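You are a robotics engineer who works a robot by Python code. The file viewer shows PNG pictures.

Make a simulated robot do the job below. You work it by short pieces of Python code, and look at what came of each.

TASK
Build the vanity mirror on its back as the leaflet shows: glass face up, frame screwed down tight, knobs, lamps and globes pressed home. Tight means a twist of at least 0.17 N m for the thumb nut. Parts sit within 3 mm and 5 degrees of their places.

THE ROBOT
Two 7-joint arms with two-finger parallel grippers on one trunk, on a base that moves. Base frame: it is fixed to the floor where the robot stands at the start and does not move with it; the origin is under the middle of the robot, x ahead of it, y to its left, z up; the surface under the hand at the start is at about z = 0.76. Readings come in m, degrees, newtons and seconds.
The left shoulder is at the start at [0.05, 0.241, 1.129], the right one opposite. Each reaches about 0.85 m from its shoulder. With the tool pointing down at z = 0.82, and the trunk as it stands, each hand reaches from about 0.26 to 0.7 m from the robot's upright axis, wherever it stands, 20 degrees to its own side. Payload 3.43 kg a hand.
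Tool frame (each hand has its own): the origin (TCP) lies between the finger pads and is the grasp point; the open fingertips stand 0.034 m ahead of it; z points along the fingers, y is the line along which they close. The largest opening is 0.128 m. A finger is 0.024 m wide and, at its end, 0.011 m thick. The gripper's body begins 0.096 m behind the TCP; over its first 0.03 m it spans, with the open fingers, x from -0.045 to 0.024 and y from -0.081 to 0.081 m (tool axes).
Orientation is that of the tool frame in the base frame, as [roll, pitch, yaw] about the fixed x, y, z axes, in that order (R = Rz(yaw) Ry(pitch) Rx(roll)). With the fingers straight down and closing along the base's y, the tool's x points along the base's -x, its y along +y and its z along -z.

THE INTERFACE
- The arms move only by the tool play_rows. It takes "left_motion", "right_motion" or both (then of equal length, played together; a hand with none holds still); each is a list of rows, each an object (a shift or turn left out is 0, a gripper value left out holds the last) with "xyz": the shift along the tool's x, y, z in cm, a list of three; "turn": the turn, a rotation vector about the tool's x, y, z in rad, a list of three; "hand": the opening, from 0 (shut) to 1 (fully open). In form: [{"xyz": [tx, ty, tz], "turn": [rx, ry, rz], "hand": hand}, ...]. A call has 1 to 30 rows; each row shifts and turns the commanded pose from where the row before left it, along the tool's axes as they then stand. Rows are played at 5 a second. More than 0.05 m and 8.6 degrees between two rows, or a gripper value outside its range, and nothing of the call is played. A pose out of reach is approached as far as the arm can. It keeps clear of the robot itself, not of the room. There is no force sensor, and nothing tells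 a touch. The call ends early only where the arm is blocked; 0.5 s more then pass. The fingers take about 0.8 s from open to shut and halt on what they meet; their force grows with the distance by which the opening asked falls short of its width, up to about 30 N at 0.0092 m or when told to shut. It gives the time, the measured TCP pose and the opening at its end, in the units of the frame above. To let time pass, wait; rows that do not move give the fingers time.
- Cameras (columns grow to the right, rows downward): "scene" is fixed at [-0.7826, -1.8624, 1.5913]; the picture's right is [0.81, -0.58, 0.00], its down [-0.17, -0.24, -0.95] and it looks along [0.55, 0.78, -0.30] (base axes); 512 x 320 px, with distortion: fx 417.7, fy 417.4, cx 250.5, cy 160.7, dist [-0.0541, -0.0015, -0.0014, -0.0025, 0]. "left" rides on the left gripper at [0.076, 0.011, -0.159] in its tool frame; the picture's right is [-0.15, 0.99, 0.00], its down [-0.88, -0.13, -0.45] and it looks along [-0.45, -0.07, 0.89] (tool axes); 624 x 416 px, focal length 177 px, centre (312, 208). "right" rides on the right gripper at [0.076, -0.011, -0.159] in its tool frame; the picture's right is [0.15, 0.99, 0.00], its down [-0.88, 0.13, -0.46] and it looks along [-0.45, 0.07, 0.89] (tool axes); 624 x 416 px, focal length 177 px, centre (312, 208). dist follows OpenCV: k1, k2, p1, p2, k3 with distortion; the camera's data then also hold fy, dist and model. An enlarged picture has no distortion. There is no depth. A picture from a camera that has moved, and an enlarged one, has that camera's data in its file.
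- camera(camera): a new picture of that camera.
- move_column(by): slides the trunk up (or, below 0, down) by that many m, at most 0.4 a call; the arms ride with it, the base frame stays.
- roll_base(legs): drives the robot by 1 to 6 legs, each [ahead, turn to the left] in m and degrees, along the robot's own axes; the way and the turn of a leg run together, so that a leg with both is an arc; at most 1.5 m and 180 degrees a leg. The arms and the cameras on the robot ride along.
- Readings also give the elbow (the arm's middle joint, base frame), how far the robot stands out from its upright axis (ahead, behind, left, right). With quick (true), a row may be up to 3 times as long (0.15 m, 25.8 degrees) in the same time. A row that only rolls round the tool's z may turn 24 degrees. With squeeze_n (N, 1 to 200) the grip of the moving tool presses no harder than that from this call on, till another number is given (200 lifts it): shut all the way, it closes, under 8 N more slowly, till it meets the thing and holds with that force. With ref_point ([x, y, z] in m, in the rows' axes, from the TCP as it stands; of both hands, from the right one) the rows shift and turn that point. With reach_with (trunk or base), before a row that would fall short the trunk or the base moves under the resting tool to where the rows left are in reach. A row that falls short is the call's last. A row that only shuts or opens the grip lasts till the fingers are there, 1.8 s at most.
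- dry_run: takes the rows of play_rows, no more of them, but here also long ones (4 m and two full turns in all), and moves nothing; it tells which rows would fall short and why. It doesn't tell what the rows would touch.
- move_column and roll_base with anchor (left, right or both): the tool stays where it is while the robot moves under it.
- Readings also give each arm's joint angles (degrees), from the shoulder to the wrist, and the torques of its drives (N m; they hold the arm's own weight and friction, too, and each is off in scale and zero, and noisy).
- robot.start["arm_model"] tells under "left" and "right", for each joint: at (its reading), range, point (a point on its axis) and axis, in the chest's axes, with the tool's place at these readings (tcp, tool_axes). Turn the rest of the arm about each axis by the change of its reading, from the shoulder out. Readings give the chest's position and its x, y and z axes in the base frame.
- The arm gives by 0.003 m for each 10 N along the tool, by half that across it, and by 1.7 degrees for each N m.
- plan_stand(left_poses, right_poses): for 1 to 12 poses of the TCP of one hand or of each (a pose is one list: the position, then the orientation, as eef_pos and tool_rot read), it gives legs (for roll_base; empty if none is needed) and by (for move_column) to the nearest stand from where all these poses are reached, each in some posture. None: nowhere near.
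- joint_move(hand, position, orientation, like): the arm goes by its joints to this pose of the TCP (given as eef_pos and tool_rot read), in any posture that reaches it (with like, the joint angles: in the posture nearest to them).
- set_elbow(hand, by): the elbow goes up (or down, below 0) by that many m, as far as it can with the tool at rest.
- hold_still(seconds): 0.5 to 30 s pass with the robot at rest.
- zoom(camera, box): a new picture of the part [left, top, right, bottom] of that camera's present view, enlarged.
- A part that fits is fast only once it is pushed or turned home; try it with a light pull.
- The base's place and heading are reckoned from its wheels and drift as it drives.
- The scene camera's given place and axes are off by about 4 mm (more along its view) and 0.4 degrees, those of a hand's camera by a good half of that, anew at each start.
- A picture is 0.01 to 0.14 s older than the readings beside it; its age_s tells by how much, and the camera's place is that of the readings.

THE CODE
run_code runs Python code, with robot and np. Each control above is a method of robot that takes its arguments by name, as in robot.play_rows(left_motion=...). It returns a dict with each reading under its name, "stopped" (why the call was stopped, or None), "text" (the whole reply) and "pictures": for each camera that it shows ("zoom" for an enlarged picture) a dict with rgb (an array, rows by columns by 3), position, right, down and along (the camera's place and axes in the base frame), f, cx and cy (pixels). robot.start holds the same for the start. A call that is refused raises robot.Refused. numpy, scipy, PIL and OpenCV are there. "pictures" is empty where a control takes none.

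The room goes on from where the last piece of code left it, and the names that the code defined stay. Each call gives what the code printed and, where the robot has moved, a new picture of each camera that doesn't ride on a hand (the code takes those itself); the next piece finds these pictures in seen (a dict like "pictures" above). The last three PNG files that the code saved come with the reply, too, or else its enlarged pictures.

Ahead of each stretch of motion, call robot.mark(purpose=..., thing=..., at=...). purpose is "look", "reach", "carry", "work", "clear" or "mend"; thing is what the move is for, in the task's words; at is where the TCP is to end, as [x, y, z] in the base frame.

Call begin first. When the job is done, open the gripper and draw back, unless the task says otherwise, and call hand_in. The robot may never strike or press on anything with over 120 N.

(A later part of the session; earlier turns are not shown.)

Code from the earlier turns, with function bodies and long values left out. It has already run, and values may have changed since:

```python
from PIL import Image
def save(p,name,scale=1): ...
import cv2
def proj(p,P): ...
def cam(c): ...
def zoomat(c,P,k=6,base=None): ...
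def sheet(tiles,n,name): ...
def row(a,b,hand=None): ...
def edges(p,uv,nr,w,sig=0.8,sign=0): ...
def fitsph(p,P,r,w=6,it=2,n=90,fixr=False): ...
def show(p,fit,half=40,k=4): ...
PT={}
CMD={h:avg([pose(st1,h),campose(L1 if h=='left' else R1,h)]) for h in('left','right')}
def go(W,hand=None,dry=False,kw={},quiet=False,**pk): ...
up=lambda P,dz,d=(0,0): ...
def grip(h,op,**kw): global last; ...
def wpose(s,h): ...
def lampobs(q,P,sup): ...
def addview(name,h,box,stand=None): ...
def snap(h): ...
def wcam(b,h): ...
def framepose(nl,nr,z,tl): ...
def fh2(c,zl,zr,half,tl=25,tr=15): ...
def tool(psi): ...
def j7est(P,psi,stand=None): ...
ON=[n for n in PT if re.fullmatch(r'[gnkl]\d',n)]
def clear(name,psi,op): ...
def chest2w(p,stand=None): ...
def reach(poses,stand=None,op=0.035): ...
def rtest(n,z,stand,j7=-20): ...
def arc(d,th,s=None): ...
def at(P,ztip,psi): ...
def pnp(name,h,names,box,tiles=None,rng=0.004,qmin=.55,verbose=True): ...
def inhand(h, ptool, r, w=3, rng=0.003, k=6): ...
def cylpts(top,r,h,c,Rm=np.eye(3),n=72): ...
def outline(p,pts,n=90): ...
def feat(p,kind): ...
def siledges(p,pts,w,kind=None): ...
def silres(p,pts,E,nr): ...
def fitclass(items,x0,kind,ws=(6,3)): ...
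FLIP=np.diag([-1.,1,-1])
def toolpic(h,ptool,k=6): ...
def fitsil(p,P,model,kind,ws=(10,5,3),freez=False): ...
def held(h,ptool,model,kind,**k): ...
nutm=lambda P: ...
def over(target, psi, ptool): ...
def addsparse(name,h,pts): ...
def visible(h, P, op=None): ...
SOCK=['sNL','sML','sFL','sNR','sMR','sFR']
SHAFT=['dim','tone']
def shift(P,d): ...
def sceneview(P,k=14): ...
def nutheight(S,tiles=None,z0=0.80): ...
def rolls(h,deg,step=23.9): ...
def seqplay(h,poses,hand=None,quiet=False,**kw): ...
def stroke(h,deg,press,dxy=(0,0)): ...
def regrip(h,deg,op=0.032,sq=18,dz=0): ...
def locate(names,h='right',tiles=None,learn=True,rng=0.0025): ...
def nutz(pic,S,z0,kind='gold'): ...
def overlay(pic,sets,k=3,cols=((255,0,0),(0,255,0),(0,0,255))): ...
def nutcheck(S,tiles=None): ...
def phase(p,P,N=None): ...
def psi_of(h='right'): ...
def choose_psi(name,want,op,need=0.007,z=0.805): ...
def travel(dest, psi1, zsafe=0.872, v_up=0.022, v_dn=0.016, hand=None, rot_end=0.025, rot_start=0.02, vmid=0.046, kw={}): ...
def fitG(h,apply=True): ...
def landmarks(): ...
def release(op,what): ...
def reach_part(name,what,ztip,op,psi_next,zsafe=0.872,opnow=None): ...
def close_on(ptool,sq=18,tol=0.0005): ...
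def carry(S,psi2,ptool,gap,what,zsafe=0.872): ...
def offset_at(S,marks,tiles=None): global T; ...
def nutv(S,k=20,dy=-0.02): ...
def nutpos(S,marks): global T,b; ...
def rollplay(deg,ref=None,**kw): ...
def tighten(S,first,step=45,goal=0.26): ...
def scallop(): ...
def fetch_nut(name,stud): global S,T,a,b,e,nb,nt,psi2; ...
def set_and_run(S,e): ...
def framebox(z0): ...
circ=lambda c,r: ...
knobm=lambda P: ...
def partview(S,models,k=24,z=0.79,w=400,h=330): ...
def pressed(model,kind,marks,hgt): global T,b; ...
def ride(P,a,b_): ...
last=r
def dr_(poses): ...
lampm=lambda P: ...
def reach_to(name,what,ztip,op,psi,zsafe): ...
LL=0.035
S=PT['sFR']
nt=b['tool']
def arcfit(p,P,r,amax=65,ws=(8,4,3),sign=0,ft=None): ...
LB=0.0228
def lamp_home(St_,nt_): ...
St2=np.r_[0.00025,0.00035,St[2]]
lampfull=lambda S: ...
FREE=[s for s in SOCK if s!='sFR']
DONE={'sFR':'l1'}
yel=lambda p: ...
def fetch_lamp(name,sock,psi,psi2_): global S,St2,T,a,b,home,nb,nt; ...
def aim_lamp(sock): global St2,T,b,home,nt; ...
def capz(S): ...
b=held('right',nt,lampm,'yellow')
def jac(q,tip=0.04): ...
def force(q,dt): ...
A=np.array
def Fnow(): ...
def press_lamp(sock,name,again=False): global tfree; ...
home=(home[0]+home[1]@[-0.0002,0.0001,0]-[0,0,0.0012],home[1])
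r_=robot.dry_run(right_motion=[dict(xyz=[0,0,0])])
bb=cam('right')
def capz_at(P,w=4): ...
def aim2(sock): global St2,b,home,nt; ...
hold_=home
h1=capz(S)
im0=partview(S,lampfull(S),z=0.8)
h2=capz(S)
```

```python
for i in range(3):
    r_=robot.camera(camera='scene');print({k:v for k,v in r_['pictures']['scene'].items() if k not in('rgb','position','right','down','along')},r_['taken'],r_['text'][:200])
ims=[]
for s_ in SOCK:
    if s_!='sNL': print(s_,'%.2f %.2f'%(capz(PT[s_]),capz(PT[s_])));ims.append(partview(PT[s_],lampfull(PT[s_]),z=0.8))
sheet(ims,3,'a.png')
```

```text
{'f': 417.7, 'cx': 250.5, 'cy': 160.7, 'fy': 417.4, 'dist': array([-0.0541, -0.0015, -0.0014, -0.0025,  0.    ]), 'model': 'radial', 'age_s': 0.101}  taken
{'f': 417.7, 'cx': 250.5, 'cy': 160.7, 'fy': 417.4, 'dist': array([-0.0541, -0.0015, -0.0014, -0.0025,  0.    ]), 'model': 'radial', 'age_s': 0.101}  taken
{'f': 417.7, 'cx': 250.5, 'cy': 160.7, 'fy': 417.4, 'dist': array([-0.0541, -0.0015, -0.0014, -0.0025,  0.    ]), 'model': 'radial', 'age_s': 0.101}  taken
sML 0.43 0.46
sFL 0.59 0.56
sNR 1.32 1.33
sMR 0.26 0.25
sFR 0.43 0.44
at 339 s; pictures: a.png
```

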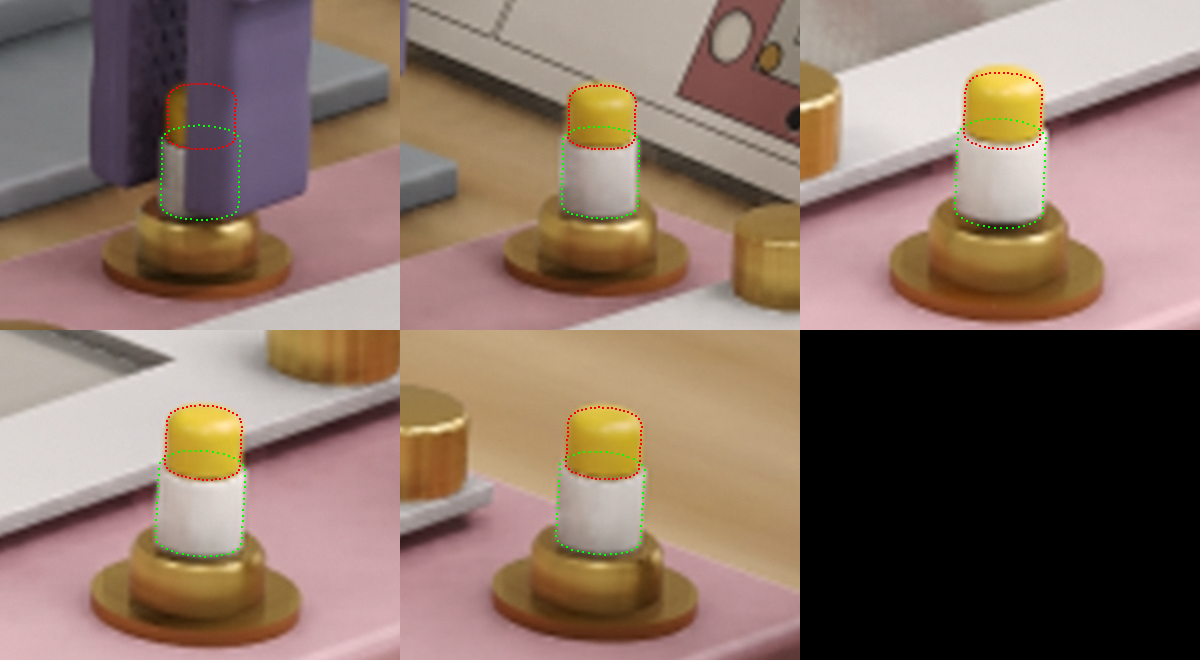

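```python
if 'sML' in FREE: FREE.remove('sML')
DONE['sML']='l5'
def let_go(op,what):
    robot.mark(purpose='clear',thing=what,at=[float(v) for v in home[0]+[0,0,0.03]]);P=up(home,-0.0006)
    return seqplay('right',[P,P],hand={1:op})
let_go(0.028,'lamp');print('l5 cap',capz(PT['sML']))
name='l6';sock='sNL';fitG('right')
r=reach_to(name,'lamp',0.785,0.028,8,0.878)
T=locate(landmarks());nt=T[1].T@(PT[name]-T[0]);a=held('right',nt,lampm,'yellow')
print('l5 cap',capz(PT['sML']))
sheet([partview(PT[n],[knobm(np.r_[PT[n][:2],0.7813+0.0165])]) for n in SHAFT]+[partview(PT['sML'],lampfull(PT['sML']),z=0.8)],3,'a.png');save(a['pic'],'b.png')
```

```text
t=340.3 right 2 rows; at [ 0.6073 -0.1652  0.8279] off [-1.8  1.  -1.7] [ 0.03 -0.2  -0.01] op 0.0275 q [66.8, 85.4, -78.3, 113.8, -96.5, 80.3, 59.5] tau [6.82, 6.74, 4.08, 1.59, -0.04, -0.07, 0.02]
{"right joints allow a turn about the tool's z of": [110.0, -230.0]}
l5 cap 0.584531479283327
right G [ 0.01  0.02 -0.  ] [ 0.  -0.   0.1] rms [0.29 0.57 0.49]
psi 8 8 clearance 18.0
t=344.7 right 19 rows; at [0.4512 0.3518 0.8177] off [-2.1  0.2 -1.3] [ 0.03 -0.2  -0.01] op 0.0275 q [80.5, -16.7, -86.4, 33.4, -100.5, 85.8, 81.0] tau [16.63, -1.39, 2.01, 2.11, 0.03, 0.02, 0.05]
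{"right joints allow a turn about the tool's z of": [90.0, -250.0]}
R63 corr [ 0.5 -0.3  0.4  0.2 -0.2 -0.1] {'g1': 0.1, 'g2': 0.1, 'l6': 0.0} true - cmd [-0.6  0.2 -0.7] [ 0.03 -0.05  0.01]
in hand [ 0.52  0.25 15.45] q 0.86
l5 cap 0.6023579979242997
at 345 s; pictures: scene, a.png, b.png
```

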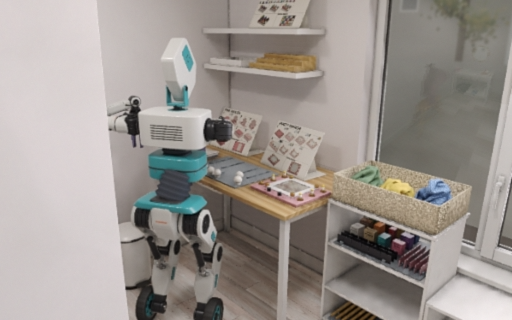

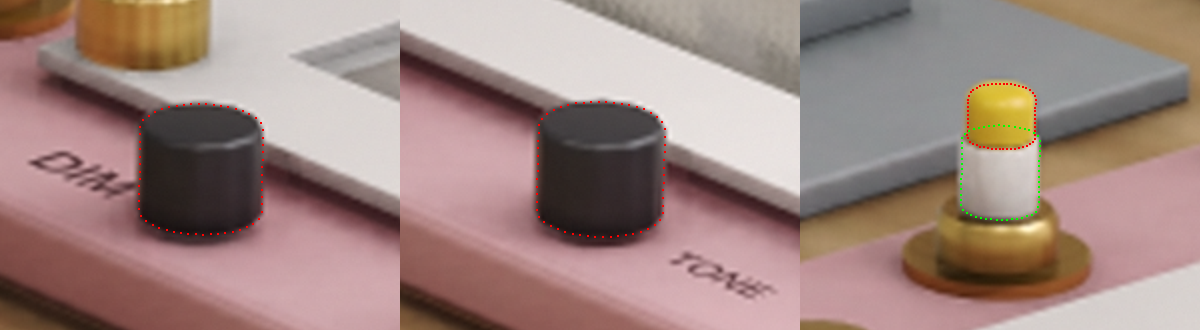

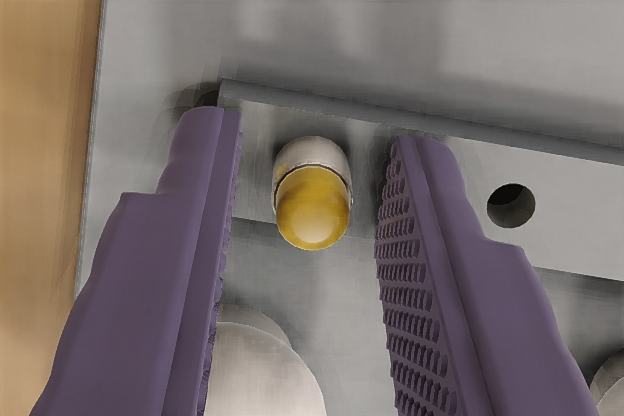

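```python
def aim2(sock):
    global nt,b,home,St2
    b=held('right',nt,lampm,'yellow');nt=b['tool'];p_,R_=CMD['right'];Pl=p_+R_@nt
    dz=(capz_at(Pl)-0.4)/1000;St=R_.T@(S-p_-[0,0,dz]);p=b['pic']
    f1=arcfit(p,FLIP@St,0.005,70,(10,5,3),sign=1);f2=arcfit(p,FLIP@(St+[0,0,0.0098]),0.0182,70,(14,5,3),-1,yel)
    print('hand high by %.2f'%(dz*1000),'socket in tool',np.round(St*1000,2),'bore',np.round(f1['tool'][:2]*1000,2),f1['q'],'flange',np.round(f2['tool'][:2]*1000,2),f2['q'])
    St2=np.r_[f2['tool'][:2]+[-0.0002,0.00025],St[2]];home=lamp_home(St2,nt);print('correction',np.round((St2-nt)[:2]*1000,2))
    sheet([cv2.resize(show(p,f1,60,4),(400,400)),cv2.resize(show(p,f2,120,2),(400,400)),cv2.resize(show(p,b,60,4),(400,400)),partview(S,[lampm(Pl+[0,0,dz]),cylpts(Pl+[0,0,dz-LB],0.0037,0.0105,0.001)],z=Pl[2]-0.022,h=400)],4,'a.png')
    return np.abs(f1['tool']-f2['tool'])[:2].max()<0.0013 and f2['q']>0.75
close_on(a['tool'],200,tol=0.001);ON.remove(name)
a=held('right',[0,0,nt[2]],lampm,'yellow');nt=a['tool'];nb=nt+[0,0,LL];S=PT[sock]
r=carry(S,8,nb,0.004,'lamp',zsafe=0.886)
if r and aim2(sock):
    tfree=A(last['right_joint torques']);robot.mark(purpose='work',thing='lamp',at=[float(v) for v in home[0]])
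    go({'right':[up(home,0.0125),up(home,-0.0005)]},v=[0.005,0.004],blend=0.0003,ramp=1);print('lowered %.2f'%capz(S),Fnow())
    sheet([partview(S,lampfull(S),z=0.8)],1,'b.png')
```

```text
t=345.4 right grip 0.0136 off [-2.1  0.2 -1.4] [ 0.03 -0.2  -0.01] tau [17.17, -2.12, 2.37, 2.03, 0.06, 0.06, -0.07] 
in hand [ 0.26  0.2  15.45] q 0.67
t=349.4 right 17 rows; at [ 0.5199 -0.1662  0.8452] off [-2.9  1.7 -1.1] [-0.11  0.09  0.09] op 0.0136 q [71.2, 93.3, -82.2, 133.3, -96.7, 81.3, 71.3] tau [5.02, 3.76, 3.47, 1.19, 0.03, 0.08, 0.05]
{"right joints allow a turn about the tool's z of": [100.0, -240.0]}
in hand [ 0.19  0.03 15.45] q 0.82
hand high by -4.38 socket in tool [ 0.26  0.2  50.08] bore [2.21 1.78] 0.66 flange [2.45 1.15] 0.72
correction [2.05 1.37]
at 349 s; pictures: scene, a.png
```

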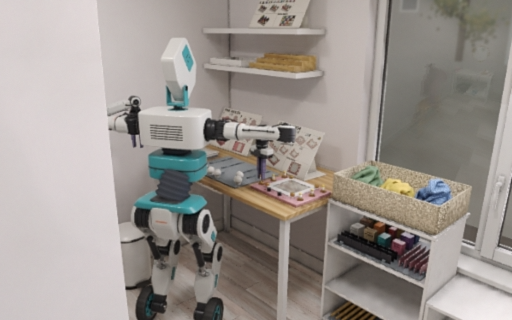

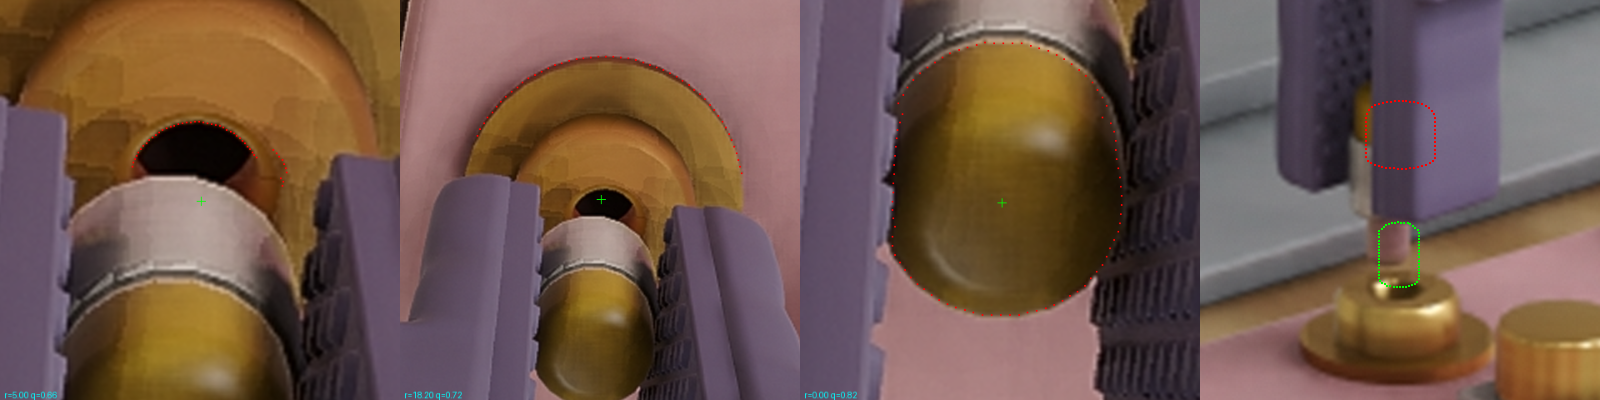

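```python
dz=-0.0005;p_,R_=CMD['right'];St=R_.T@(S-p_-[0,0,dz]);p=b['pic']
f2=arcfit(p,FLIP@(St+[0,0,0.0098]),0.0182,70,(14,5,3),-1,yel);print(f2['tool']*1000,f2['q'])
St2=np.r_[f2['tool'][:2]+[-0.0002,0.00025],St[2]];home=lamp_home(St2,nt);print('correction',np.round((St2-nt)[:2]*1000,2))
if f2['q']>0.75:
    tfree=A(last['right_joint torques']);robot.mark(purpose='work',thing='lamp',at=[float(v) for v in home[0]])
    go({'right':[up(home,0.0125),up(home,-0.0005)]},v=[0.005,0.004],blend=0.0003,ramp=1);print('lowered %.2f'%capz(S),Fnow())
    im0=partview(S,lampfull(S),z=0.8);sheet([im0],1,'b.png')
```

```text
[ 1.5234  1.4453 63.7535] 0.94
correction [1.13 1.67]
t=350.9 right 6 rows; at [ 0.5209 -0.1685  0.8298] off [-3.2  0.9 -0.3] [-0.11  0.09 -0.01] op 0.0136 q [69.3, 93.0, -83.7, 132.4, -98.8, 78.7, 71.1] tau [4.56, 4.12, 3.17, 1.59, -0.32, 0.14, -0.01]
{"right joints allow a turn about the tool's z of": [100.0, -240.0]}
lowered 1.05 [0.9 0.5 1.7]
at 351 s; pictures: scene, b.png
```

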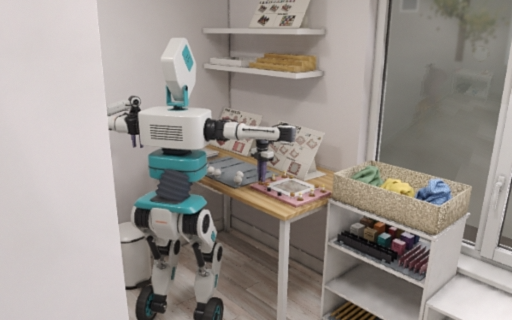

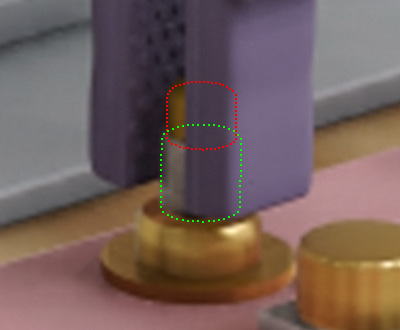

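```python
def look(S,z=0.8): return sceneview(np.r_[S[:2],z],24)
def vshift(qa,qb,P,hw=0.016,hh=0.008):
    c=proj(qa,P);sc_=np.linalg.norm(proj(qa,P+[0,0,0.001])-c);w=int(hw*1000*sc_);h=int(hh*1000*sc_);u,v=c.astype(int);m=int(5*sc_)
    ga,gb=[cv2.GaussianBlur(q['rgb'].astype(np.float32),(0,0),1.0) for q in(qa,qb)]
    r=cv2.matchTemplate(gb[v-h-m:v+h+m,u-w-3:u+w+3],ga[v-h:v+h,u-w:u+w],cv2.TM_SQDIFF);j,i=np.unravel_index(r.argmin(),r.shape);j=min(max(j,1),r.shape[0]-2)
    a_,b_,c_=r[j-1,i],r[j,i],r[j+1,i];return -(j+0.5*(a_-c_)/(a_-2*b_+c_)-m)/sc_
q0=look(S)
go({'right':[up(home,-0.0058)]},v=0.004,ramp=1);q1=look(S);im1=partview(S,lampfull(S),z=0.8);print('pressed %.2f'%capz(S),Fnow(),'moved %.2f'%vshift(q0,q1,S+[0,0,0.012],0.009,0.009))
go({'right':[up(home,0.0013)]},v=0.0035,ramp=1);q2=look(S);print('pulled %.2f'%capz(S),Fnow(),'moved %.2f'%vshift(q1,q2,S+[0,0,0.012],0.009,0.009))
sheet([im0,im1,partview(S,lampfull(S),z=0.8)],3,'b.png')
```

```text
t=351.5 right 3 rows; at [ 0.5193 -0.1698  0.8298] off [-4.7 -0.4  5. ] [0.   0.   0.09] op 0.0136 q [69.0, 93.0, -83.7, 132.4, -99.1, 78.4, 71.1] tau [2.18, 3.6, 1.59, -0.2, -0.92, -0.41, -0.07]
{"right joints allow a turn about the tool's z of": [100.0, -240.0]}
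pressed 0.23 [ 3.8 -0.5 13.6] moved -1.27
t=352.5 right 4 rows; at [ 0.5194 -0.1698  0.8298] off [-4.6 -0.4 -2.1] [-0.03  0.2   0.09] op 0.0136 q [69.1, 93.1, -83.5, 132.5, -98.8, 78.6, 71.1] tau [6.5, 7.5, 4.5, 0.99, -0.4, 0.66, -0.04]
{"right joints allow a turn about the tool's z of": [100.0, -240.0]}
pulled 0.19 [ 0.8  2.8 -6.5] moved 0.00
at 353 s; pictures: scene, b.png
```

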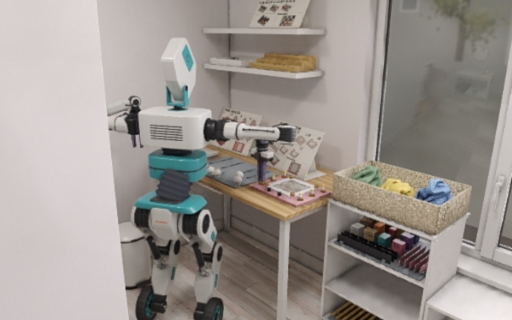

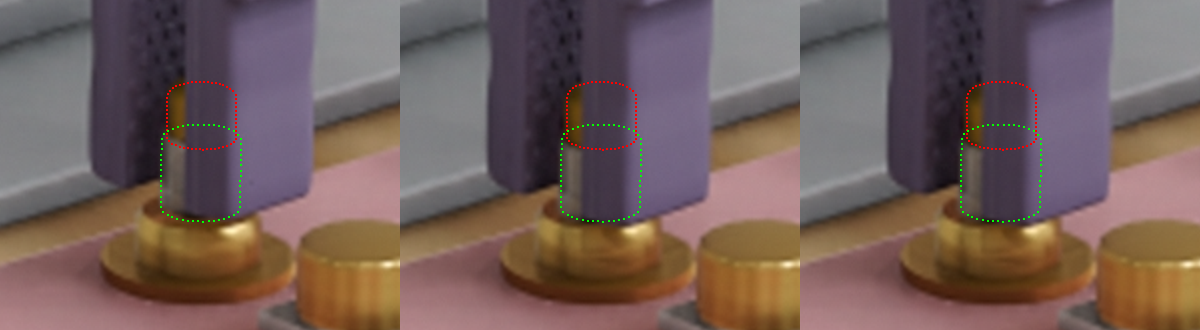

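```python
FREE.remove('sNL');DONE['sNL']='l6'
let_go(0.028,'lamp');S=PT['sNR'];dest=at(S,0.7985,8)
robot.mark(purpose='mend',thing='lamp',at=[float(v) for v in dest[0]])
dest=(dest[0]+dest[1]@[0,0.0008,0],dest[1])
r=travel(dest,8,0.875,rot_end=0.03)
nt=CMD['right'][1].T@(S+[0,0,LB+0.0013]-CMD['right'][0]);a=held('right',nt,lampm,'yellow');print(nt*1000)
print('l6 cap',capz(PT['sNL']));save(a['pic'],'a.png');sheet([partview(S,lampfull(S),z=0.8),partview(PT['sNL'],lampfull(PT['sNL']),z=0.8)],2,'b.png')
```

```text
t=353.4 right 2 rows; at [ 0.5214 -0.1689  0.8296] off [-2.6  0.6 -0.4] [-0.01  0.1   0.09] op 0.0274 q [69.0, 93.2, -83.5, 132.3, -98.9, 78.5, 70.8] tau [5.55, 5.26, 3.69, 1.38, 0.09, 0.05, -0.06]
{"right joints allow a turn about the tool's z of": [100.0, -240.0]}
t=356.1 right 12 rows; at [ 0.5325 -0.4597  0.8317] off [-2.   0.4 -0.8] [-0.03  0.2   0.09] op 0.0274 q [77.0, 129.9, -97.5, 108.6, -87.3, 71.0, 8.4] tau [-3.04, 4.7, 3.76, 0.31, -0.01, -0.11, 0.01]
{"right joints allow a turn about the tool's z of": [160.0, -180.0]}
in hand [ 1.04  0.17 16.58] q 0.99
[ 0.     -0.8    16.5771]
l6 cap 0.480145423778253
at 356 s; pictures: scene, a.png, b.png
```

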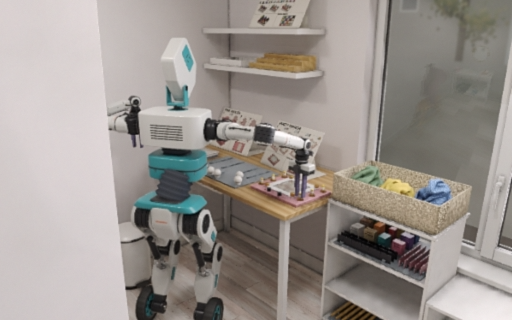

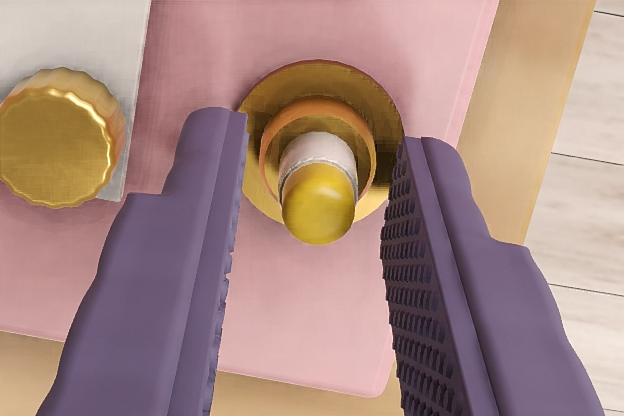

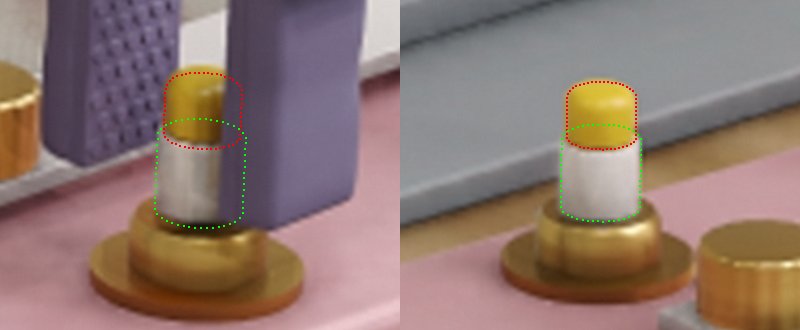

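```python
grip('right',0,squeeze_n=200);home=up(CMD['right'],-0.0013);q0=look(S)
go({'right':[up(home,0.022)]},v=0.009,ramp=1);tfree=A(last['right_joint torques'])
go({'right':[up(home,0.0125),up(home,-0.0058)]},v=[0.007,0.004],blend=0.0003,ramp=1);q1=look(S);im1=partview(S,lampfull(S),z=0.8);print('pressed %.2f'%capz(S),Fnow(),'moved %.2f'%vshift(q0,q1,S+[0,0,0.012],0.009,0.009))
go({'right':[up(home,0.0012)]},v=0.0035,ramp=1);q2=look(S);print('pulled %.2f'%capz(S),Fnow(),'moved %.2f'%vshift(q1,q2,S+[0,0,0.012],0.009,0.009))
sheet([im1,partview(S,lampfull(S),z=0.8)],2,'b.png')
save(sceneview(PT['g1']+[0.02,0.02,-0.005],14),'a.png',2.5)
```

```text
t=356.9 right grip 0.0138 off [-2.5  0.7 -0.7] [-0.07 -0.21  0.09] tau [-2.67, 4.29, 3.85, 0.39, 0.12, -0.02, -0.01] 
t=358.0 right 4 rows; at [ 0.5322 -0.4596  0.8534] off [-2.3  0.5  0.2] [-0.07 -0.21  0.09] op 0.0138 q [77.5, 131.2, -94.1, 109.8, -87.0, 74.4, 8.6] tau [-3.03, 4.32, 4.28, 0.67, 0.11, 0.0, 0.0]
{"right joints allow a turn about the tool's z of": [160.0, -180.0]}
t=359.6 right 7 rows; at [ 0.531  -0.4598  0.8307] off [-3.5  0.2  5.3] [-0.37 -0.25 -0.01] op 0.0138 q [77.4, 129.9, -98.3, 109.0, -88.4, 70.3, 9.0] tau [-3.48, 1.7, 1.24, 0.73, 0.39, -0.82, -0.13]
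{"right joints allow a turn about the tool's z of": [160.0, -180.0]}
pressed 0.06 [ 2.8 -1.4 14.2] moved -1.16
t=360.7 right 4 rows; at [ 0.5312 -0.4599  0.8306] off [-3.3  0.2 -1.8] [-0.2  -0.03 -0.01] op 0.0137 q [77.1, 130.0, -97.9, 109.1, -88.1, 70.6, 9.0] tau [-2.75, 3.86, 4.56, 2.04, 0.91, -0.13, -0.04]
{"right joints allow a turn about the tool's z of": [160.0, -180.0]}
pulled -0.12 [-0.1 -3.1 -1.2] moved -0.11
at 361 s; pictures: scene, b.png, a.png
```

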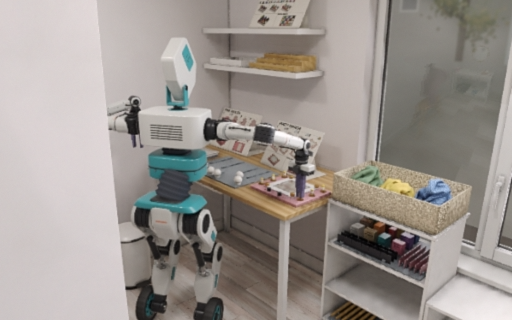

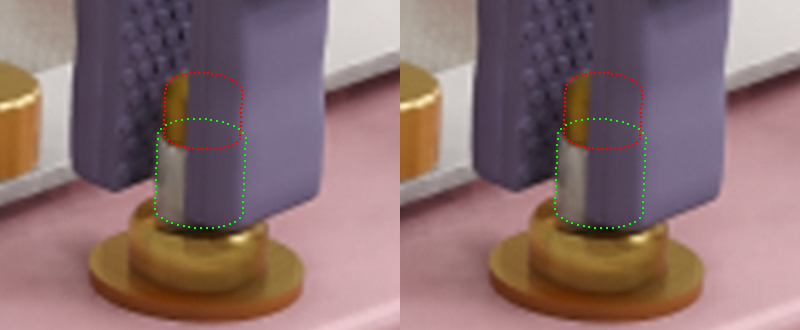

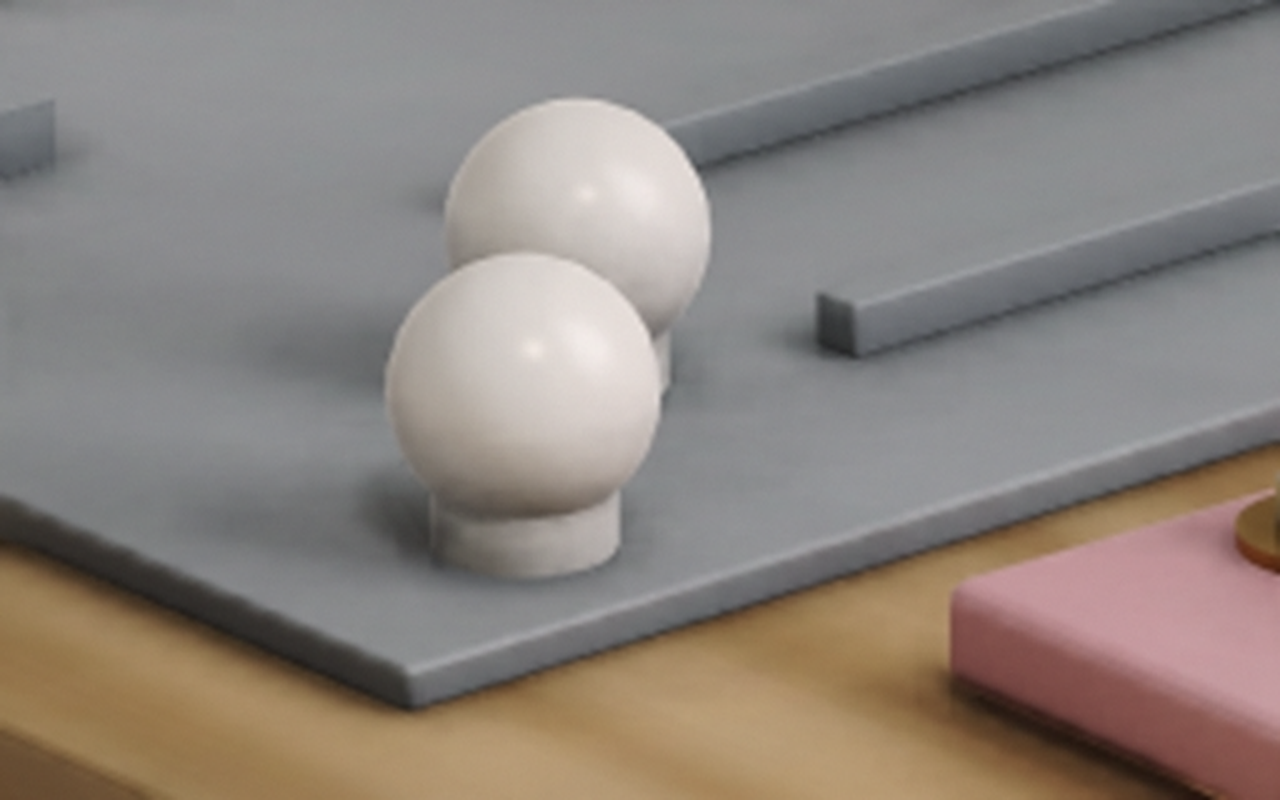

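```python
def dr2(poses):
    seq=[CMD['right']]+poses;return robot.dry_run(right_motion=[row(a,b,0.058/0.128) for a,b in zip(seq,seq[1:])])['text']
for n,ps in(('g1',[90]),('g2',[90]),('g3',[90]),('g4',[90]),('g5',[90]),('g6',[10,60,90,120])):
    for psi in ps:
        for z in([0.816] if n!='g6' else[0.816,0.822]):
            print(n,psi,z,dr2([up(CMD['right'],0.07),(np.r_[0.52,-0.15,0.9],tool(psi)),(np.r_[PT[n][:2],0.9],tool(psi)),(np.r_[PT[n][:2],z],tool(psi))])[:330])
```

```text
g1 90 0.816 every row is in reach
g2 90 0.816 every row is in reach
g3 90 0.816 every row is in reach
g4 90 0.816 every row is in reach
g5 90 0.816 every row is in reach
g6 10 0.816 right hand would fall short: row 4 (row 4: the arm would meet the robot's body; short by 0.021 m and 0.0 degrees; the last pose is in reach with the trunk moved by -0.05 m; with reach_with the robot looks for a place from which the rows are in reach)
g6 10 0.822 right hand would fall short: row 4 (row 4: the arm would meet the robot's body; short by 0.01 m and 0.0 degrees; the last pose is in reach with the trunk moved by -0.05 m; with reach_with the robot looks for a place from which the rows are in reach)
g6 60 0.816 right hand would fall short: row 4 (row 4: the arm would meet the robot's body; short by 0.017 m and 0.0 degrees; the last pose is in reach with the trunk moved by -0.05 m; with reach_with the robot looks for a place from which the rows are in reach)
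g6 60 0.822 right hand would fall short: row 4 (row 4: the arm would meet the robot's body; short by 0.01 m and 0.0 degrees; the last pose is in reach with the trunk moved by -0.05 m; with reach_with the robot looks for a place from which the rows are in reach)
g6 90 0.816 right hand would fall short: row 4 (row 4: the arm would meet the robot's body; short by 0.016 m and 0.0 degrees; the last pose is in reach with the trunk moved by -0.05 m; with reach_with the robot looks for a place from which the rows are in reach)
g6 90 0.822 right hand would fall short: row 4 (row 4: the arm would meet the robot's body; short by 0.01 m and 0.0 degrees; the last pose is in reach with the trunk moved by -0.05 m; with reach_with the robot looks for a place from which the rows are in reach)
g6 120 0.816 right hand would fall short: row 4 (row 4: the arm would meet the robot's body; short by 0.009 m and 0.0 degrees; the last pose is in reach with the trunk moved by -0.05 m; with reach_with the robot looks for a place from which the rows are in reach)
g6 120 0.822 every row is in reach
at 361 s; pictures: scene
```

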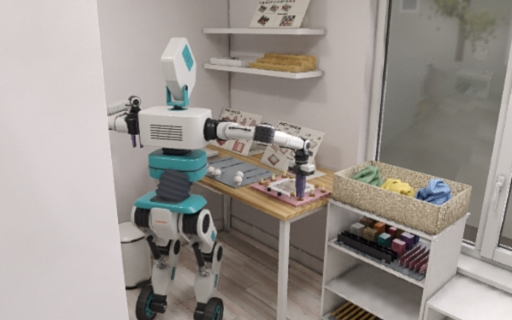

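```python
GR=0.02175;GN=0.0258;GZ=0.782+GN
def sphin(P,fixr=True,w=14):
    p=toolpic('right',P,4);ft=fitsph(p,FLIP@np.array(P),GR,w,it=3,fixr=fixr);ft['pic']=p;o=p['position'];d=ft['P']-o
    ft['tool']=FLIP@(o+d*((FLIP@np.array(P))[2]-o[2])/d[2]);print('globe in hand',np.round(ft['tool']*1000,2),'q %.2f r %.2f'%(ft['q'],ft['r']*1000));return ft
let_go(0.028,'lamp')
name='g1';psi=85;dest=at(PT[name],0.782,psi);print(clear(name,psi,0.058))
robot.mark(purpose='reach',thing='globe',at=[float(v) for v in dest[0]])
r=travel(dest,psi,0.884,hand=[(1,0.058)],rot_start=0.025,rot_end=0.04)
T=locate([n for n in landmarks()]);nt=T[1].T@(PT[name]-T[0]);print(nt*1000);a=sphin(nt,False)
print([(s_,round(capz(PT[s_]),2)) for s_ in SOCK])
Image.fromarray(show(a['pic'],a,150,3)).save('a.png');save(cam('right'),'b.png',2)
```

```text
t=361.4 right 2 rows; at [ 0.5318 -0.4586  0.8304] off [-2.8  1.5 -0.2] [-0.2  -0.03  0.09] op 0.0286 q [77.1, 129.7, -98.1, 109.0, -88.1, 70.3, 9.2] tau [-2.04, 3.51, 4.21, 0.03, 0.05, 0.0, -0.09]
{"right joints allow a turn about the tool's z of": [160.0, -180.0]}
0.02743521973797329
16 rows: right hand would fall short: row 9, 10 (row 9: joint 4 at its end (1 is at the shoulder); short by 0.035 m and 5.0 degrees; another posture of the arm reaches the last pose; with reach_with the robot looks for a place from which the rows are in reach)
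Traceback (most recent call last):
  File "code141", line 9, in <module>
    T=locate([n for n in landmarks()]);nt=T[1].T@(PT[name]-T[0]);print(nt*1000);a=sphin(nt,False)
  File "code65", line 4, in locate
    addsparse(name,h,[(PT[n],RAD[cls(n)]) for n in ns])
    ~~~~~~~~~^^^^^^^^^^^^^^^^^^^^^^^^^^^^^^^^^^^^^^^^^^
  File "code61", line 17, in addsparse
    out.update(cam=h,h=h,stand=STAND,pose=name,cmd=CMD[h],op=last[h+'_opening']);V[name]=out;fuse(name,rawpose(last,h));V_sig[name]=(0.0012,0.0007)
    ^^^^^^^^^^
AttributeError: 'NoneType' object has no attribute 'update'
at 361 s; pictures: scene
```

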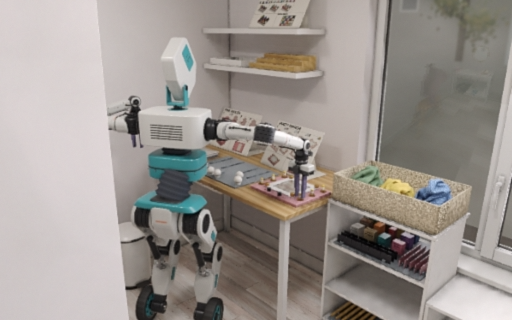

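```python
def travel(dest,psi1,zsafe=0.872,v_up=0.022,v_dn=0.016,hand=None,rot_end=0.025,rot_start=0.02,vmid=0.046,kw={},bow=0.0,dry=False):
    p0=CMD['right'][0];psi0=psi_of();p1=dest[0];d=psi1-psi0
    za=min(p0[2]+rot_start,zsafe-0.005);zb=min(p1[2]+rot_end,zsafe-0.005)
    mid=(p0[:2]+p1[:2])/2;u=mid-chest2w([0.05,-0.241,0])[:2];mid=mid+bow*u/np.linalg.norm(u)
    pts=[np.r_[p0[:2],za],np.r_[p0[:2],zsafe],np.r_[mid,zsafe+0.004],np.r_[p1[:2],zsafe],np.r_[p1[:2],zb]]
    seg=np.array([(zsafe-za)*1.6,np.linalg.norm(pts[2]-pts[1]),np.linalg.norm(pts[3]-pts[2]),(zsafe-zb)*1.6]);fr=np.r_[0,np.cumsum(seg)/seg.sum()]
    W=[(p,tool(psi0+d*f)) for p,f in zip(pts,fr)]+[dest]
    return go({'right':W},v=[v_up,0.03,vmid,vmid,0.026,v_dn],w=8.45,blend=[0,0.025,0.09,0.025,0],ramp=1.5,hand={'right':hand} if hand else None,kw=kw,dry=dry)
r=travel(dest,psi,0.88,hand=[(1,0.058)],rot_start=0.025,rot_end=0.04,bow=0.065)
if r:
    T=locate([n for n in landmarks()]);nt=T[1].T@(PT[name]-T[0]);print(nt*1000);a=sphin(nt,False)
    print([(s_,round(capz(PT[s_]),2)) for s_ in SOCK])
    Image.fromarray(show(a['pic'],a,150,3)).save('a.png');save(cam('right'),'b.png',2)
```

```text
t=365.0 right 16 rows; at [ 0.4334 -0.0637  0.8135] off [-3.7  0.8 -2.5] [ 0.01  0.1  -0.01] op 0.0575 q [67.6, 67.7, -86.1, 140.1, -108.2, 85.6, 26.5] tau [7.76, 4.23, 2.8, 2.88, 0.07, -0.14, -0.12]
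{"right joints allow a turn about the tool's z of": [140.0, -200.0]}
R65 corr [ 0.   0.3  0.6 -0.3  0.3 -0.4] {'g1': 0.2, 'g2': 0.2} true - cmd [-1.5  0.6 -1. ] [-0.    0.05  0.02]
[-0.4812  1.5235 21.1722]
globe in hand [-0.44  1.46 21.17] q 0.88 r 21.89
[('sNL', 0.5), ('sML', 0.58), ('sFL', 0.59), ('sNR', 0.06), ('sMR', 0.27), ('sFR', 0.44)]
at 365 s; pictures: scene, a.png, b.png
```

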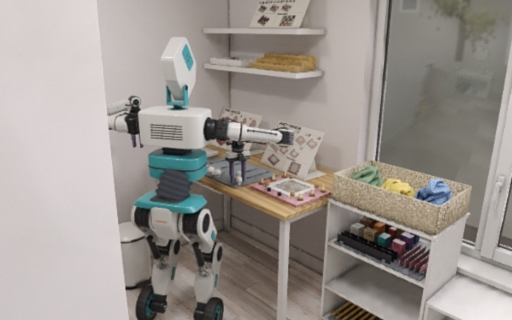

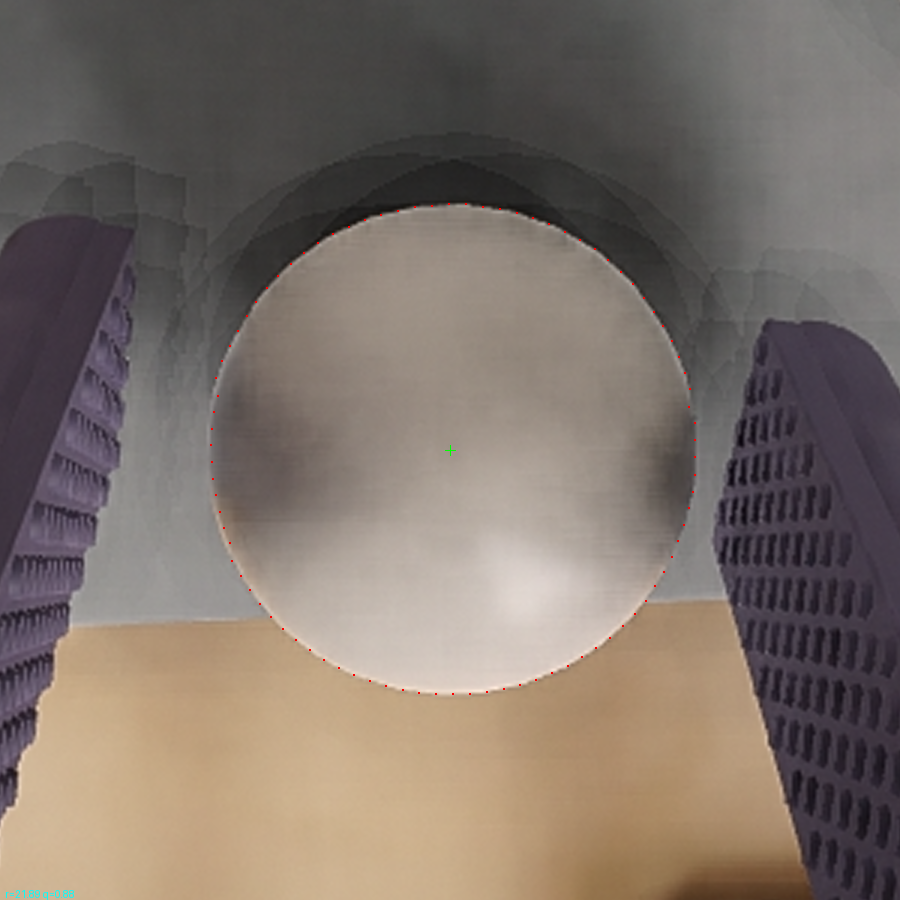

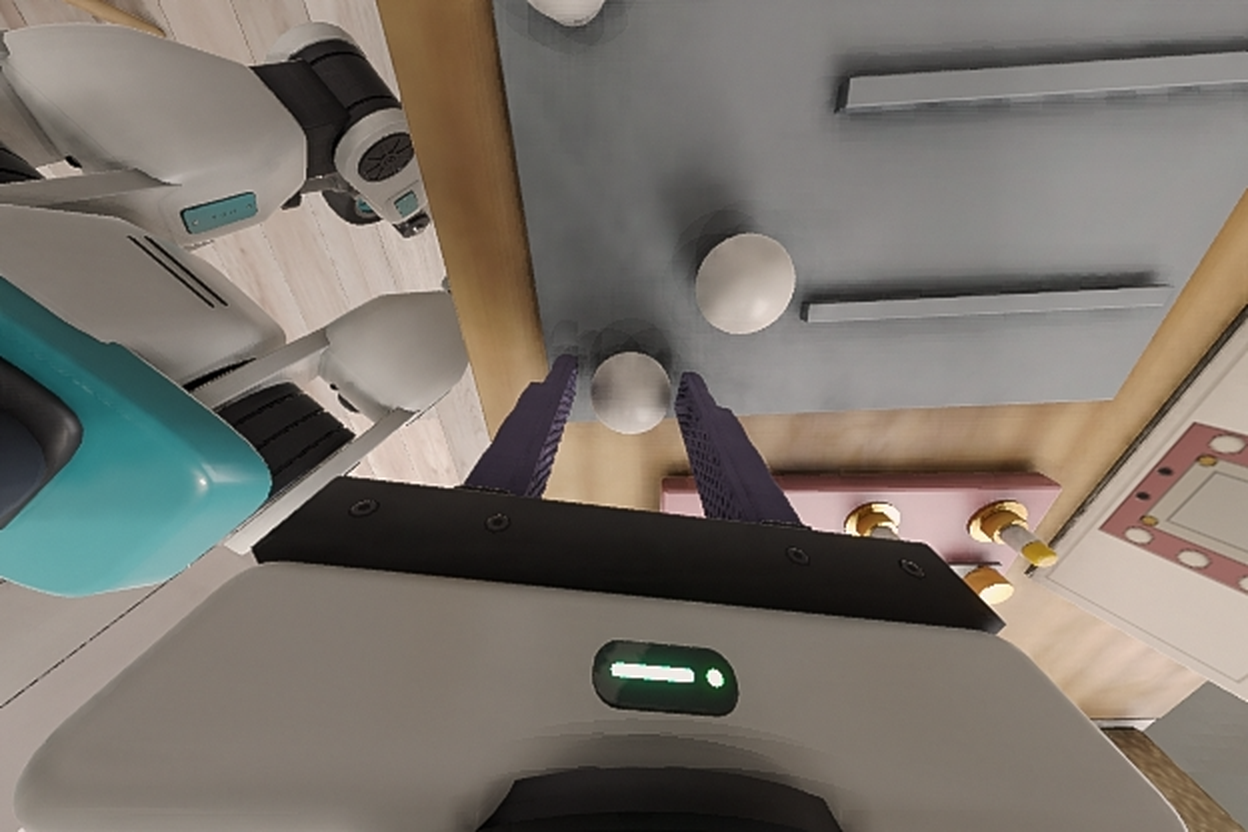

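```python
def globem(C,n=400):
    i=np.arange(n)+.5;ph=np.arccos(1-2*i/n);th=np.pi*(1+5**.5)*i
    return np.array(C)+GR*np.stack([np.cos(th)*np.sin(ph),np.sin(th)*np.sin(ph),np.cos(ph)],1)
neckm=lambda C:cylpts(np.array(C)-[0,0,0.016],0.015,GN-0.016,0.0003)
def sphscene(C,w=10):
    q=sceneview(C-[0,0,0.008],24);ft=fitsph(q,C,GR+0.0001,w,it=3,fixr=True);d=ft['P']-C;hr=q['right']*[1,1,0];hr/=np.linalg.norm(hr)
    # slide along the line of sight back to the known upright plane
    al=ft['P']-q['position'];al/=np.linalg.norm(al);fw=np.array([-hr[1],hr[0],0]);d=d-al*(d@fw)/(al@fw);return d[2],d@hr,ft['q'],q
def aim_globe():
    global nt,b,home,St2
    b=sphin(nt);nt=b['tool'];p_,R_=CMD['right'];Cg=p_+R_@nt
    dz,dr_,qq,q=sphscene(Cg);print('scene: globe high by %.2f, right by %.2f, q %.2f'%(dz*1000,dr_*1000,qq));dz-=0.0003
    if qq<0.25 or abs(dz)>0.003: print('height doubtful');dz=0.0003
    St=R_.T@(np.r_[S[:2],0.782]-p_-[0,0,dz]);p=toolpic('right',St+[0.008,0,0],6)
    f2=arcfit(p,FLIP@St,0.0182,60,(14,5,3),-1,yel);print('flange in tool',np.round(St*1000,2),np.round(f2['tool'][:2]*1000,2),f2['q'])
    St2=np.r_[f2['tool'][:2]+[-0.0002,0.0002],St[2]];home=(p_+R_@(St2-nt-[0,0,GN]),R_);print('correction',np.round((St2-nt)[:2]*1000,2))
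    Cg=Cg+[0,0,dz+0.0003]
    sheet([cv2.resize(show(p,f2,120,2),(480,480)),cv2.resize(show(b['pic'],b,120,2),(480,480)),partview(S,[globem(Cg),neckm(Cg)],z=0.818,h=480,w=480)],3,'a.png')
    return f2['q']>0.75 and b['q']>0.4 and np.abs((St2-nt)[:2]).max()<0.0035
close_on(a['tool'],25,tol=0.001);ON.remove(name)
a=sphin([0,0,nt[2]]);nt=a['tool'];S=PT['sFR'];psi2=88
dest=over(np.r_[S[:2],0.806+GN],psi2,nt);robot.mark(purpose='carry',thing='globe',at=[float(v) for v in over(np.r_[S[:2],GZ],psi2,nt)[0]])
r=travel(dest,psi2,0.902,rot_start=0.035,rot_end=0.02,bow=0.02,v_dn=0.012)
if r: print(aim_globe())
```

```text
t=366.2 right 2 rows; at [ 0.4355 -0.0638  0.814 ] off [-3.   1.3 -2. ] [ 0.11  0.09 -0.01] op 0.0416 q [67.7, 67.8, -86.0, 139.8, -108.1, 85.5, 26.2] tau [7.98, 3.46, 3.32, 2.67, 0.05, -0.01, -0.07]
{"right joints allow a turn about the tool's z of": [150.0, -200.0]}
globe in hand [-0.78  0.02 21.17] q 0.79 r 21.75
t=370.2 right 18 rows; at [ 0.7056 -0.4521  0.8527] off [-2.3 -0.3 -0.3] [-0.1   0.1  -0.21] op 0.0415 q [70.1, 99.2, -82.3, 70.2, -83.0, 80.1, -78.4] tau [3.25, 7.04, 3.94, -0.61, 0.16, -0.01, -0.11]
{"right joints allow a turn about the tool's z of": [250.0, -90.0]}
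globe in hand [-0.92  0.05 21.17] q 0.67 r 21.75
scene: globe high by -0.78, right by -1.93, q 0.51
flange in tool [-0.78  0.02 69.9 ] [-1.32  1.91] 1.0
correction [-0.59  2.06]
True
at 370 s; pictures: scene, a.png
```

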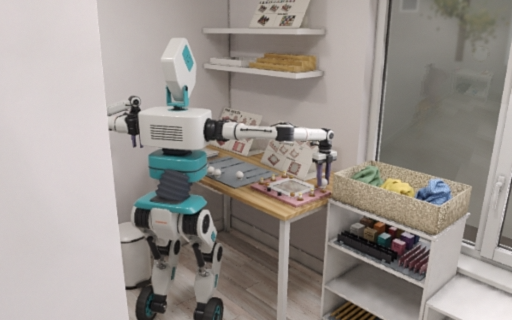

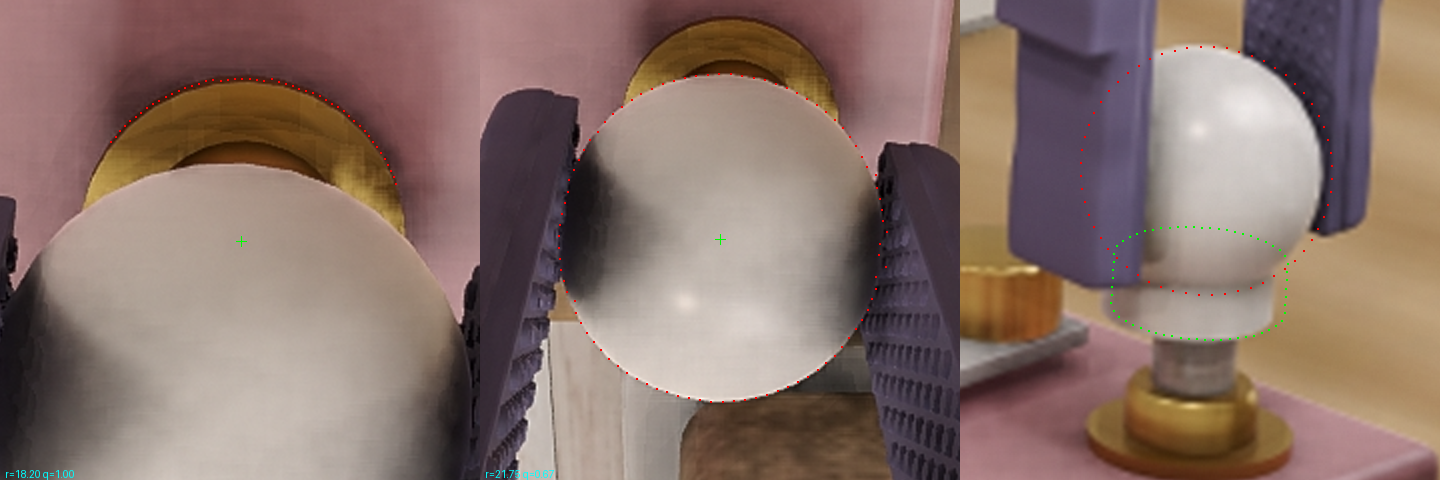

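```python
def gview(S): C=np.r_[S[:2],GZ];return partview(S,[globem(C),neckm(C)],z=0.8,h=400,w=440)
def gz(S):
    dz,dr_,qq,q=sphscene(np.r_[S[:2],GZ],8);return np.round([dz*1000,dr_*1000,qq],2)
tfree=A(last['right_joint torques']);robot.mark(purpose='work',thing='globe',at=[float(v) for v in home[0]])
go({'right':[up(home,0.016),up(home,0.011),up(home,-0.0005)]},v=[0.005,0.005,0.004],blend=0.0003,ramp=1);q0=look(S);ims=[gview(S)];g0=gz(S);F0=Fnow();print('lowered',g0,F0)
if g0[0]<3 and F0[2]<12:
    go({'right':[up(home,-0.006)]},v=0.004,ramp=1);q1=look(S);ims.append(gview(S));print('pressed',gz(S),Fnow(),'moved %.2f'%vshift(q0,q1,np.r_[S[:2],0.815],0.02,0.012))
sheet(ims,2,'a.png')
```

```text
t=372.0 right 7 rows; at [ 0.707  -0.4527  0.8287] off [-2.9 -0.2 -0.8] [-0.1   0.1  -0.21] op 0.0415 q [68.3, 97.9, -84.9, 68.7, -81.2, 76.0, -79.2] tau [3.58, 7.65, 3.5, 0.08, 0.27, -0.45, 0.03]
{"right joints allow a turn about the tool's z of": [250.0, -90.0]}
lowered [ 1.14 -0.01  0.46] [0.5 1.3 1.9]
t=372.7 right 3 rows; at [ 0.707  -0.4526  0.8287] off [-2.9 -0.1  4.7] [-0.2   0.01 -0.21] op 0.0415 q [68.1, 97.7, -85.0, 68.3, -81.0, 75.9, -79.4] tau [1.57, 3.88, 1.86, 1.21, 0.57, -0.84, 0.1]
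{"right joints allow a turn about the tool's z of": [250.0, -90.0]}
pressed [0.89 0.02 0.48] [ 2.2  2.6 12. ] moved -0.28
at 373 s; pictures: scene, a.png
```

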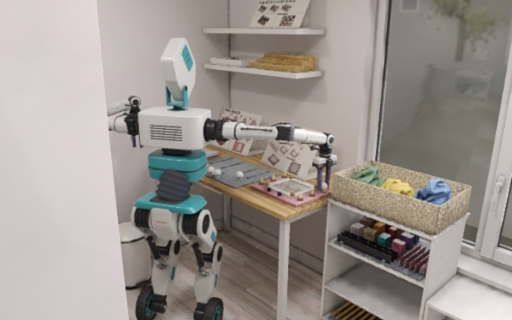

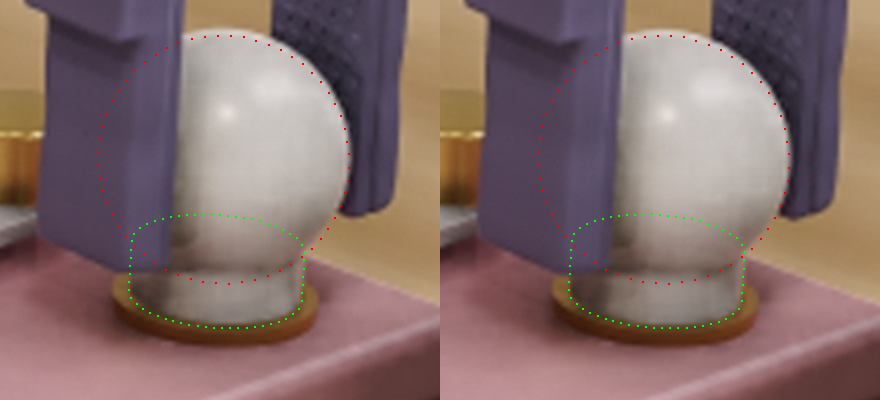

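```python
go({'right':[up(home,-0.0105)]},v=0.004,ramp=1);q2=look(S);ims.append(gview(S));print('pressed',gz(S),Fnow(),'moved %.2f'%vshift(q1,q2,np.r_[S[:2],0.815],0.02,0.012))
b=sphin(nt)
sheet(ims,3,'a.png')
q=sceneview(np.r_[S[:2],0.787],40);overlay(q,[],2).save('b.png')
```

```text
t=373.5 right 3 rows; at [ 0.7072 -0.4525  0.8271] off [-2.7  0.   7.6] [-0.2   0.01 -0.01] op 0.0414 q [67.8, 97.6, -85.3, 68.4, -80.8, 75.2, -79.6] tau [0.74, 2.62, 1.4, 0.29, 0.47, -0.78, 0.21]
{"right joints allow a turn about the tool's z of": [250.0, -90.0]}
pressed [0.82 0.09 0.5 ] [ 1.7  2.6 14.3] moved -0.05
globe in hand [-2.33  0.34 21.17] q 0.38 r 21.75
at 374 s; pictures: scene, a.png, b.png
```

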